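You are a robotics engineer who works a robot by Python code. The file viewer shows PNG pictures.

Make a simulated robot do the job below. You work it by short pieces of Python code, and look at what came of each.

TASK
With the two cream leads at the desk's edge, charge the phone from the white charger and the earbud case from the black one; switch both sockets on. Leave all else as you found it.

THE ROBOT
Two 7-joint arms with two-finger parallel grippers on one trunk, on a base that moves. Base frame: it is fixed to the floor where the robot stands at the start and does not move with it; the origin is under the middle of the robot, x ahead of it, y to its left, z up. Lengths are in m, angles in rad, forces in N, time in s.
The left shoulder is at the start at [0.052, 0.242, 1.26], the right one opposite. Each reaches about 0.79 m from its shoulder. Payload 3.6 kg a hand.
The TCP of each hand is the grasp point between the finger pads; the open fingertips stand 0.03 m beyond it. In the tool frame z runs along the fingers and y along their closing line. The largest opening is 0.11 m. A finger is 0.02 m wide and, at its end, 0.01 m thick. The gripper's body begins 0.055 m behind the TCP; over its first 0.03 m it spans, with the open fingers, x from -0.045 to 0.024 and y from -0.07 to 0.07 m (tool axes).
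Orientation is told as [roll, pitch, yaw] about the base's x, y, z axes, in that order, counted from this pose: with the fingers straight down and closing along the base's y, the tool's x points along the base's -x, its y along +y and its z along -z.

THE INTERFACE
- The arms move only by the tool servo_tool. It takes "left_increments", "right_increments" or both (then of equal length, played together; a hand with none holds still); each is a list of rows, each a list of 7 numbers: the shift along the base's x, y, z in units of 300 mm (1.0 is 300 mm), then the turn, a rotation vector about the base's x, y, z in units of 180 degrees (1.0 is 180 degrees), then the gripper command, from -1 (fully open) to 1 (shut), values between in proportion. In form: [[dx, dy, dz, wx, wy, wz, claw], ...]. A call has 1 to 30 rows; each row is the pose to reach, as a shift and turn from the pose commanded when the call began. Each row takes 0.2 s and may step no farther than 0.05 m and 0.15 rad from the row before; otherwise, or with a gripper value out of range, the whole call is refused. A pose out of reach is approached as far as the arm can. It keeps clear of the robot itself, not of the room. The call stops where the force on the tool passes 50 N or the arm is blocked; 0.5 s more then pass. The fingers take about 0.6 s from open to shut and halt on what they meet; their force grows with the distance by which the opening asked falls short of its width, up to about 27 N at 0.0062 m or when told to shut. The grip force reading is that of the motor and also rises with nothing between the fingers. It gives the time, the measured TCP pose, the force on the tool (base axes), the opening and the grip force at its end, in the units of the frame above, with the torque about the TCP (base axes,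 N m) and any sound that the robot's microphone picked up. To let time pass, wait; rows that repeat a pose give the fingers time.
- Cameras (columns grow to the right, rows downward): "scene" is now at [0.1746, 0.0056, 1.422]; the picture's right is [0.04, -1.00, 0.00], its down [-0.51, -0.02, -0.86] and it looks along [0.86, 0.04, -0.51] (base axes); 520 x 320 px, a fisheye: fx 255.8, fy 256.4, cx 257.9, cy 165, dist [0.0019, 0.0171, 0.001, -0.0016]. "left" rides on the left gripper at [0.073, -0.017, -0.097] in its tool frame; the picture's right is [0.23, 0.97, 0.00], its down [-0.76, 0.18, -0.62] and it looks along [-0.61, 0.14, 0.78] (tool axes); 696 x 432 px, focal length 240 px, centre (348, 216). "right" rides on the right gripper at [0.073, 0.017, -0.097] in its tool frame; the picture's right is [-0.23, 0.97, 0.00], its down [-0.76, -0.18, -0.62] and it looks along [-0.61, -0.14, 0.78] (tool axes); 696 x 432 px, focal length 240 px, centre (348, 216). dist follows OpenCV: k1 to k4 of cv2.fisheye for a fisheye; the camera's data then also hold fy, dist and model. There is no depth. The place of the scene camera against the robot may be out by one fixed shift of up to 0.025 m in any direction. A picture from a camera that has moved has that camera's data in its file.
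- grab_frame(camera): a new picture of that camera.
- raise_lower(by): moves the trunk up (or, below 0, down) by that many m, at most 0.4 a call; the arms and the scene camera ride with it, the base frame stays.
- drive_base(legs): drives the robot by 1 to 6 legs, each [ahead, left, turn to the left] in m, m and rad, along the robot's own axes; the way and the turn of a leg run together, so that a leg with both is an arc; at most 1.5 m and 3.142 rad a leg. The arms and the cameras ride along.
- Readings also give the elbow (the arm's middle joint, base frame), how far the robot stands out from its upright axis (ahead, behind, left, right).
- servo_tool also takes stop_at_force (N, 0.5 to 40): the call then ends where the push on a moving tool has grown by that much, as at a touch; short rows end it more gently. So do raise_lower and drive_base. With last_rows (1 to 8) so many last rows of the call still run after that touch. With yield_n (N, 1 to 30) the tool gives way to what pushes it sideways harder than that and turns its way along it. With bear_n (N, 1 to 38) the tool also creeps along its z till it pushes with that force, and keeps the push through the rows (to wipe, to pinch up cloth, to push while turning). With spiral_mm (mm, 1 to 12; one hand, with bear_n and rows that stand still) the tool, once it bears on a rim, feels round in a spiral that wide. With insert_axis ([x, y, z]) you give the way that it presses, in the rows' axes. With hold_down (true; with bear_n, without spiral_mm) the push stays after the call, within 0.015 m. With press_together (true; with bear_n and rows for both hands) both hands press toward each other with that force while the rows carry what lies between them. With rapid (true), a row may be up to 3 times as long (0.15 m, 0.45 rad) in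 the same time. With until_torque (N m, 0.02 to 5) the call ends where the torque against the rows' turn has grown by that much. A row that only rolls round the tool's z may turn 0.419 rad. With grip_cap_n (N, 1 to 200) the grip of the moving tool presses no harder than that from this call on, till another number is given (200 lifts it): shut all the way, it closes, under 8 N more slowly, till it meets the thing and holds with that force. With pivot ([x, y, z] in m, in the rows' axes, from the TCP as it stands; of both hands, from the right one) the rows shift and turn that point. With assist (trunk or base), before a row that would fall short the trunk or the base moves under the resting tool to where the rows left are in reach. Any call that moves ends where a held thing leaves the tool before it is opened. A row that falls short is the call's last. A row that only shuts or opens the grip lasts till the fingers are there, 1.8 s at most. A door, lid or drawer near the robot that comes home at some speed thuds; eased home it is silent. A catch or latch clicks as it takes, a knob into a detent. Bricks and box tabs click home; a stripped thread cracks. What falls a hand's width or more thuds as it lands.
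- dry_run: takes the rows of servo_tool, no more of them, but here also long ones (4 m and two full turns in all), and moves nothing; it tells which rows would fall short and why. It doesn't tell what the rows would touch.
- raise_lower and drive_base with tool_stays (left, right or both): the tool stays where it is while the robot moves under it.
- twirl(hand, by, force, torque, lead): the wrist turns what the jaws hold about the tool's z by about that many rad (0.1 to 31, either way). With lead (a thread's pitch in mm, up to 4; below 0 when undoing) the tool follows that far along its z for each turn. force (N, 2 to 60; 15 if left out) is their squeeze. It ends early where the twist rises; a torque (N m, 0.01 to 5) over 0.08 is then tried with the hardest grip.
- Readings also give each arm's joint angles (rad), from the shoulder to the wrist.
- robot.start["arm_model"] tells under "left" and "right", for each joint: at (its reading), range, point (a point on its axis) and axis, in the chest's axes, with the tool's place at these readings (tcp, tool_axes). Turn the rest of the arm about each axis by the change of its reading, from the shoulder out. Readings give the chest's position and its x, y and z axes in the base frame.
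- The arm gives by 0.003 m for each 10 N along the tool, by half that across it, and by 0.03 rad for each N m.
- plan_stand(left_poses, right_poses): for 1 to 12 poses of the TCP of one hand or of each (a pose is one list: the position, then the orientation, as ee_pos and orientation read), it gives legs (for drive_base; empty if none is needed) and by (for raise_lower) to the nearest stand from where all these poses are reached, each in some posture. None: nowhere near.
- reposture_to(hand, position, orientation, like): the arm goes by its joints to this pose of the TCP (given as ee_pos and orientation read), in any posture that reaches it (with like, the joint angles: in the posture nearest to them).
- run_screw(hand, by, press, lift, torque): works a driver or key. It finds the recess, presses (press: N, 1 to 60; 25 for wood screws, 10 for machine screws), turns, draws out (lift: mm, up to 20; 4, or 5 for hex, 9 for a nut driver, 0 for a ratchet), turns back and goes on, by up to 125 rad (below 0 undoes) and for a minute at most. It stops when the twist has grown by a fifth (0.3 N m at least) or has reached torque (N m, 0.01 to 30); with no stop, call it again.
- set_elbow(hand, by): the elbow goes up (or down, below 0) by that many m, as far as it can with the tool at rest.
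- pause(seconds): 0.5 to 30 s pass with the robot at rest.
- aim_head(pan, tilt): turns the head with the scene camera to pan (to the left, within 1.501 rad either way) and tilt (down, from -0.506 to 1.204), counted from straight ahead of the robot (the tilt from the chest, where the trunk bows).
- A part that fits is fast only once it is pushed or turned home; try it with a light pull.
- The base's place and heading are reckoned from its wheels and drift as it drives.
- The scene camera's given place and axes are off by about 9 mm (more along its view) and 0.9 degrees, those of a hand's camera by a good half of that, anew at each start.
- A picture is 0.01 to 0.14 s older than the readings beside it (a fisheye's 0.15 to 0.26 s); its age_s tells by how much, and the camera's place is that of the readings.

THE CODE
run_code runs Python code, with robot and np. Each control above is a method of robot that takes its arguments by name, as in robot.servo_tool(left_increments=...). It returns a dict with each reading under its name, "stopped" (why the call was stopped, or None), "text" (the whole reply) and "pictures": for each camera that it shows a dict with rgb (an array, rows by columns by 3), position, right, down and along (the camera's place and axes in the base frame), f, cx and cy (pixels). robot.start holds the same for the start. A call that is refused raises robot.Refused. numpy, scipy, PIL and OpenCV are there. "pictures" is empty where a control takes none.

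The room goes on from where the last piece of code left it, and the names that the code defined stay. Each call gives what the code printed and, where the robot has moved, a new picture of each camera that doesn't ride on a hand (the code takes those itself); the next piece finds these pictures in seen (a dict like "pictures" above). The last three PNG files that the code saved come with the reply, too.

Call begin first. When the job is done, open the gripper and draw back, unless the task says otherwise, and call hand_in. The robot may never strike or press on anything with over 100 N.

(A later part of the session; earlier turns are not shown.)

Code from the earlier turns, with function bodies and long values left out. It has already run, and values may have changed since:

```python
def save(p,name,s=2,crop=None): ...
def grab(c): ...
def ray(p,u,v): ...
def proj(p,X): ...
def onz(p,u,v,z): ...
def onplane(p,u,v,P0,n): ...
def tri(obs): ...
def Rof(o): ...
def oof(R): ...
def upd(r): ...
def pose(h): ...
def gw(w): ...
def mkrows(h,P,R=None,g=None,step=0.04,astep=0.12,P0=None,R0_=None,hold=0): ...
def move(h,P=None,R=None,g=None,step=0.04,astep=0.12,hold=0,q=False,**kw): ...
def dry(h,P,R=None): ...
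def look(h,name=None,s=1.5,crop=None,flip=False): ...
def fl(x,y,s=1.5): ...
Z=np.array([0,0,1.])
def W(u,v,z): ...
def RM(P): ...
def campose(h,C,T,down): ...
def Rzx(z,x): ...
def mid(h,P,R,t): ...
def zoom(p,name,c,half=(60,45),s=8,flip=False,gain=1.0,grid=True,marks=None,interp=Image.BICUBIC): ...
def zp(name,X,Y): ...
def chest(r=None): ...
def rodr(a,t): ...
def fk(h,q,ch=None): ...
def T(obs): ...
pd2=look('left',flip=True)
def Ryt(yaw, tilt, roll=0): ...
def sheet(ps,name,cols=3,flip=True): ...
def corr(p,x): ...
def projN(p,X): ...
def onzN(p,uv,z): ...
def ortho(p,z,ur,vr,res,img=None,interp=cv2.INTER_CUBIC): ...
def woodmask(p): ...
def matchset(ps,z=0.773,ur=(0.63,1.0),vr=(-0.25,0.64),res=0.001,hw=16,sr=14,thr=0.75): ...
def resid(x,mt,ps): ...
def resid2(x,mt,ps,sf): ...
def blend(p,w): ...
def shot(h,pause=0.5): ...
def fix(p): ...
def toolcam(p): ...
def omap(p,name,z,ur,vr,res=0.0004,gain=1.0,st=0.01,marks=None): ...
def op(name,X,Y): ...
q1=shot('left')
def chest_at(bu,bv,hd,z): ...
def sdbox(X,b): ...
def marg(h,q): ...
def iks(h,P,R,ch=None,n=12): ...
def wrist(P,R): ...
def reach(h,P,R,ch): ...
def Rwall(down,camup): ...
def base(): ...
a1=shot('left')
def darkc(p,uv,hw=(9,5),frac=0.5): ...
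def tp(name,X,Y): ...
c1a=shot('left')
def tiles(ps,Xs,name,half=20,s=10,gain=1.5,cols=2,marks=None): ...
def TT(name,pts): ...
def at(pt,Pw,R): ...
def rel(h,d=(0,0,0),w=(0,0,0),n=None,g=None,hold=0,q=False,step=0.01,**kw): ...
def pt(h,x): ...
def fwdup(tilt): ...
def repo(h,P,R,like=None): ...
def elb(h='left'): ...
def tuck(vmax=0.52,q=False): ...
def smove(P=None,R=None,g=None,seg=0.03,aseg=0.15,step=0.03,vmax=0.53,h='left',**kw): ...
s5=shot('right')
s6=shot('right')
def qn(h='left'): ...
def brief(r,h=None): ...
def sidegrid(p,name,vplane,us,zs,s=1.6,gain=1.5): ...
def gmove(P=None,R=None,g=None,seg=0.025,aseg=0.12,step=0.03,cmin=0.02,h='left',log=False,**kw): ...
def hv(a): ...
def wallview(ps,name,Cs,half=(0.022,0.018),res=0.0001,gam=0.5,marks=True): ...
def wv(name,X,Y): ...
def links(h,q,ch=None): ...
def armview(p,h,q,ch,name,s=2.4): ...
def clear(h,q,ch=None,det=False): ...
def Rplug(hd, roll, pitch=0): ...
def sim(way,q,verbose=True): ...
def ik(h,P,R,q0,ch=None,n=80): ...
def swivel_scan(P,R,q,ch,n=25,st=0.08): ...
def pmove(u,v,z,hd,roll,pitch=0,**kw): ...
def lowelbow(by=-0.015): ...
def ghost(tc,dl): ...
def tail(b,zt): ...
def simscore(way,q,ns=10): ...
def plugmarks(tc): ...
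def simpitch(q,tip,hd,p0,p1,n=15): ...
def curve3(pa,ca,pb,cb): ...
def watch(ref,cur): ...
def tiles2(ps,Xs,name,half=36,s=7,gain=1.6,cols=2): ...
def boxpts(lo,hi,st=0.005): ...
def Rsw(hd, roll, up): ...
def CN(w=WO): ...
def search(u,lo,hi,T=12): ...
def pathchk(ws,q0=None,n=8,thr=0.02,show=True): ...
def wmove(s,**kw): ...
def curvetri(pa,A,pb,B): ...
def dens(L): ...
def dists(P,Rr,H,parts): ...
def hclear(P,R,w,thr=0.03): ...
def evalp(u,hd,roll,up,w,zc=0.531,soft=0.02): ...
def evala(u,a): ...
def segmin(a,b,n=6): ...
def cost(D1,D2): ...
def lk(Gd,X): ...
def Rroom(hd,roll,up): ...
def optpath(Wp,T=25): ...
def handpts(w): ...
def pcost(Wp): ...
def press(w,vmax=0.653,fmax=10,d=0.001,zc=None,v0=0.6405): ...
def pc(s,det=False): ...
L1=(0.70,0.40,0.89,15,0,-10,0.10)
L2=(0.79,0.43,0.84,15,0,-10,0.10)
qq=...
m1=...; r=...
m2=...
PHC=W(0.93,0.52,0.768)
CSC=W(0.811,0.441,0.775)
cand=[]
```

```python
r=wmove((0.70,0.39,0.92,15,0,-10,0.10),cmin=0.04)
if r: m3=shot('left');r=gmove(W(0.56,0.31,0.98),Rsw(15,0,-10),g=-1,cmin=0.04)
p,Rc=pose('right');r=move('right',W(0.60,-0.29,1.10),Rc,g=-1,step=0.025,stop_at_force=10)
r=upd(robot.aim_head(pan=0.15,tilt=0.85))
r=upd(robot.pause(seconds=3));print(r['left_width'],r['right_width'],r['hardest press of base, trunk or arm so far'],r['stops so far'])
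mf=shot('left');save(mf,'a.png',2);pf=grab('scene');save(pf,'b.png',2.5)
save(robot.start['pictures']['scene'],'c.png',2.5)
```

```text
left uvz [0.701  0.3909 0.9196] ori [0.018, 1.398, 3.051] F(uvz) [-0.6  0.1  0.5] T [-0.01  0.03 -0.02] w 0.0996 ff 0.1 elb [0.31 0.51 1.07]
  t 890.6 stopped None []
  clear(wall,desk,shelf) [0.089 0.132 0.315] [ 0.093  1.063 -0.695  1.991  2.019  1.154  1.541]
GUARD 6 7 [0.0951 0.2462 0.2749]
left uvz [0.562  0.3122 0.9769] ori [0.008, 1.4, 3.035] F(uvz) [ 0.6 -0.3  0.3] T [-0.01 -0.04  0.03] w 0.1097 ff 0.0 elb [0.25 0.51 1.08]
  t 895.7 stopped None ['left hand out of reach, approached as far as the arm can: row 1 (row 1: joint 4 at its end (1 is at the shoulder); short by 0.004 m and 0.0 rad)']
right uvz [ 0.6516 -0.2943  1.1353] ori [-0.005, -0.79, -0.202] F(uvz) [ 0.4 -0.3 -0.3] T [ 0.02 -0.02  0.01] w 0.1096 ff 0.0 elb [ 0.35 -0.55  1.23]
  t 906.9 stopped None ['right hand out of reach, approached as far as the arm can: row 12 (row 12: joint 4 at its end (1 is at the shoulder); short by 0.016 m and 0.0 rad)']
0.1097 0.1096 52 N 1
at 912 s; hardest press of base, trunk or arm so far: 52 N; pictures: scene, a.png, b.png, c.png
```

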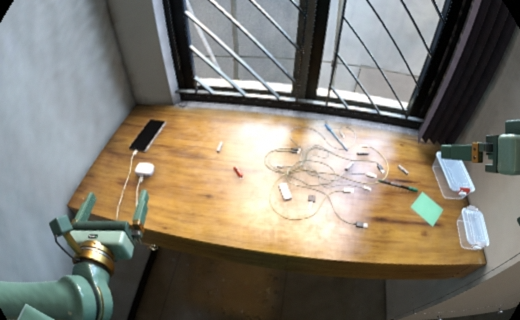

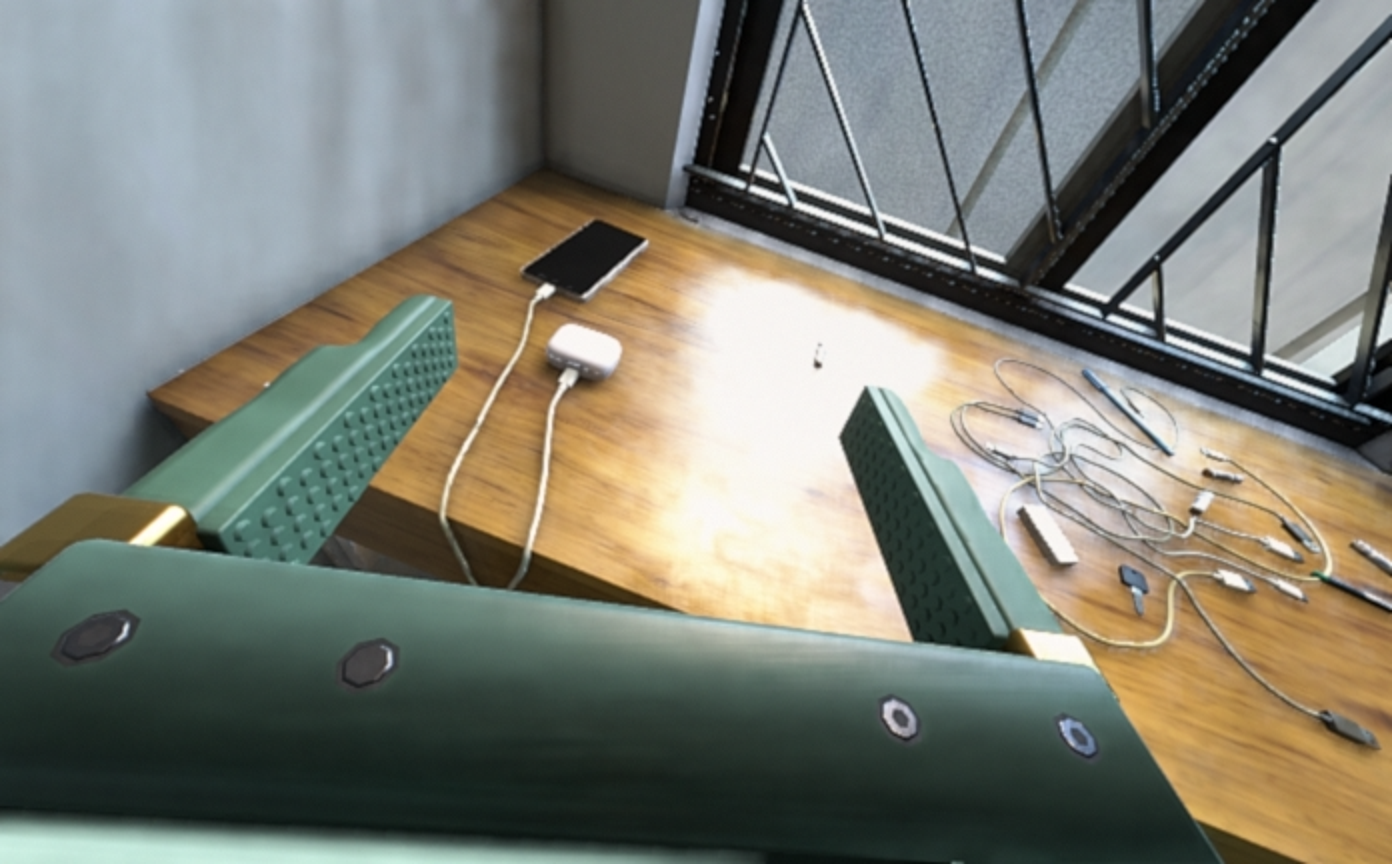

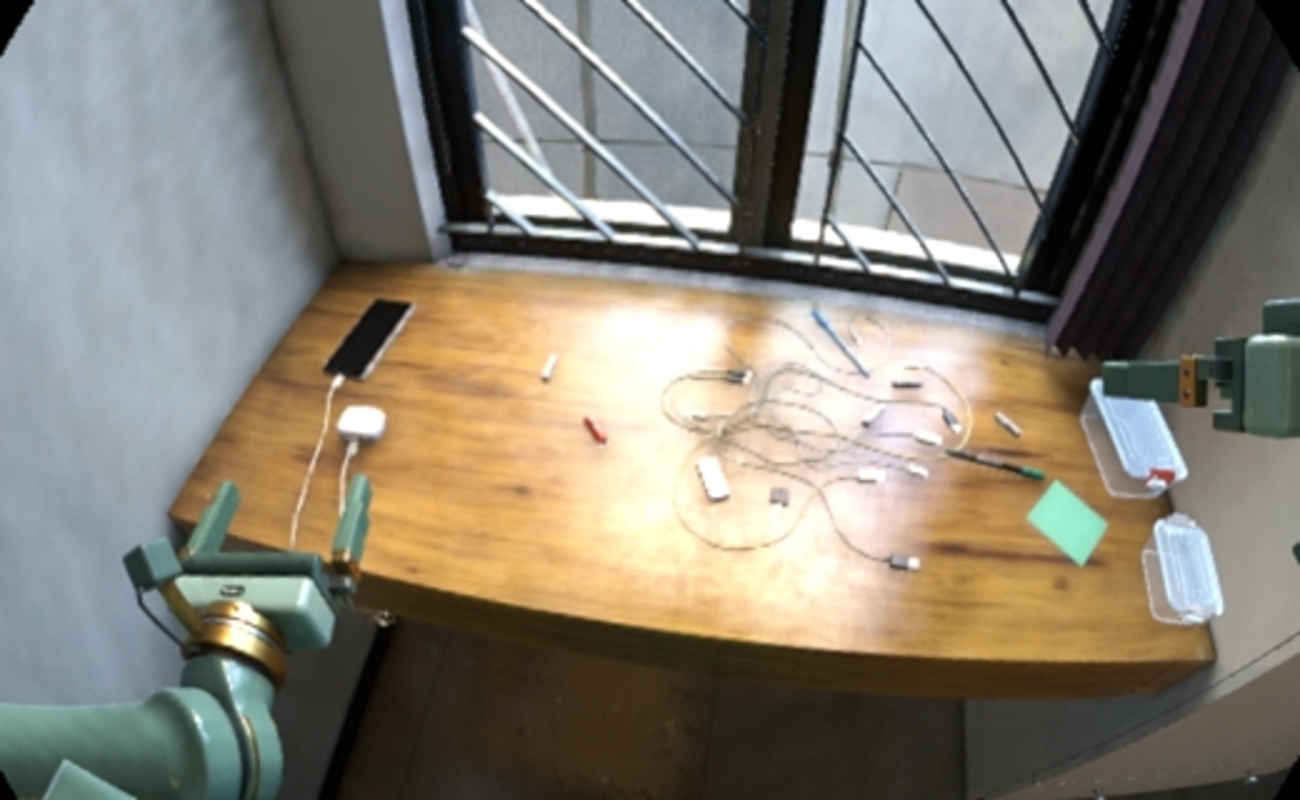

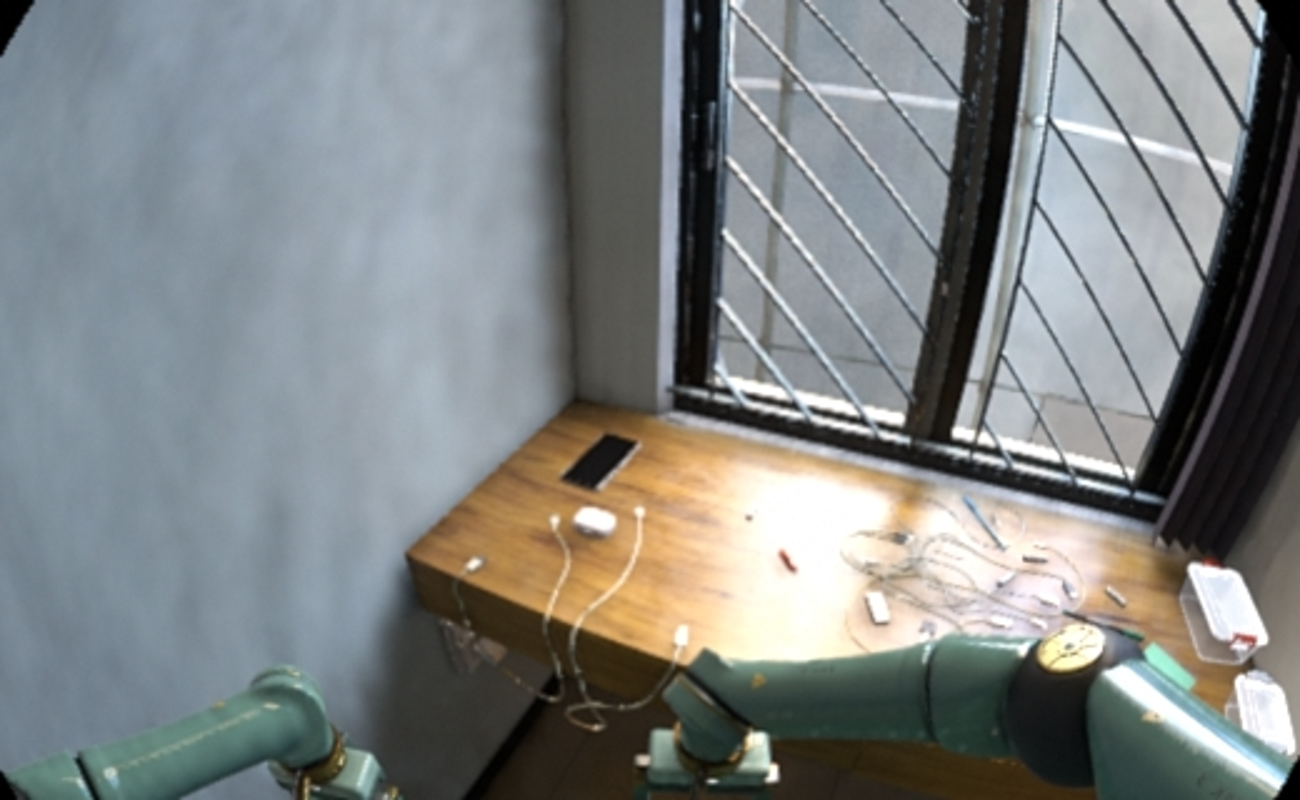

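```python
Xs=onplane(m1,58/2,514/2,W(0,0,0.7605),Z);print(np.round(RM(Xs),3))
cand=[]
for k,v in list(globals().items()):
    if isinstance(v,dict) and 'rgb' in v and 'along' in v and v['rgb'].shape[1]==696:
        d=Xs-v['position']
        if d@v['along']>0.03 and v['position'][2]>0.78:
            uv=proj(v,Xs)
            if 10<uv[0]<686 and 10<uv[1]<275: cand.append((k,round(float(np.linalg.norm(d)),2)))
print(cand)
ks=[k for k,d in cand if d<0.5][:6]
tiles2([globals()[k] for k in ks],[Xs]*len(ks),'a.png',half=40,s=4,gain=1.0,cols=3);print(ks)
```

```text
[0.664 0.617 0.76 ]
[('pd1', 0.36), ('pd2', 0.34), ('s3', 0.63), ('b1', 0.98), ('s4', 0.57), ('s5', 0.37), ('s6', 0.43), ('m1', 0.31), ('m3', 0.34), ('mf', 0.47)]
['pd1', 'pd2', 's5', 's6', 'm1', 'm3']
at 912 s; hardest press of base, trunk or arm so far: 52 N; pictures: a.png
```

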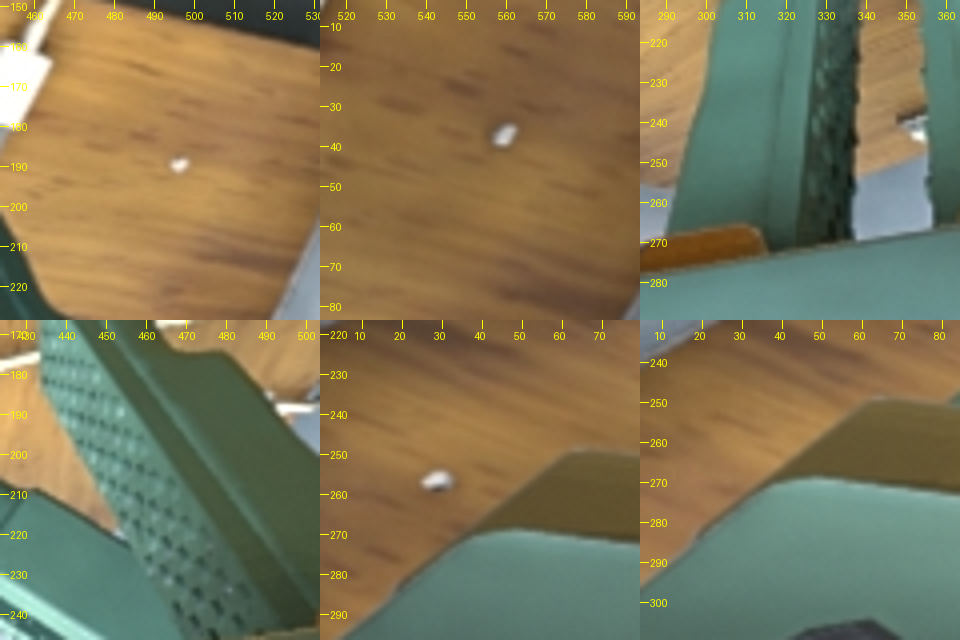

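Request:
hand_in()

```text
Handed in.
```

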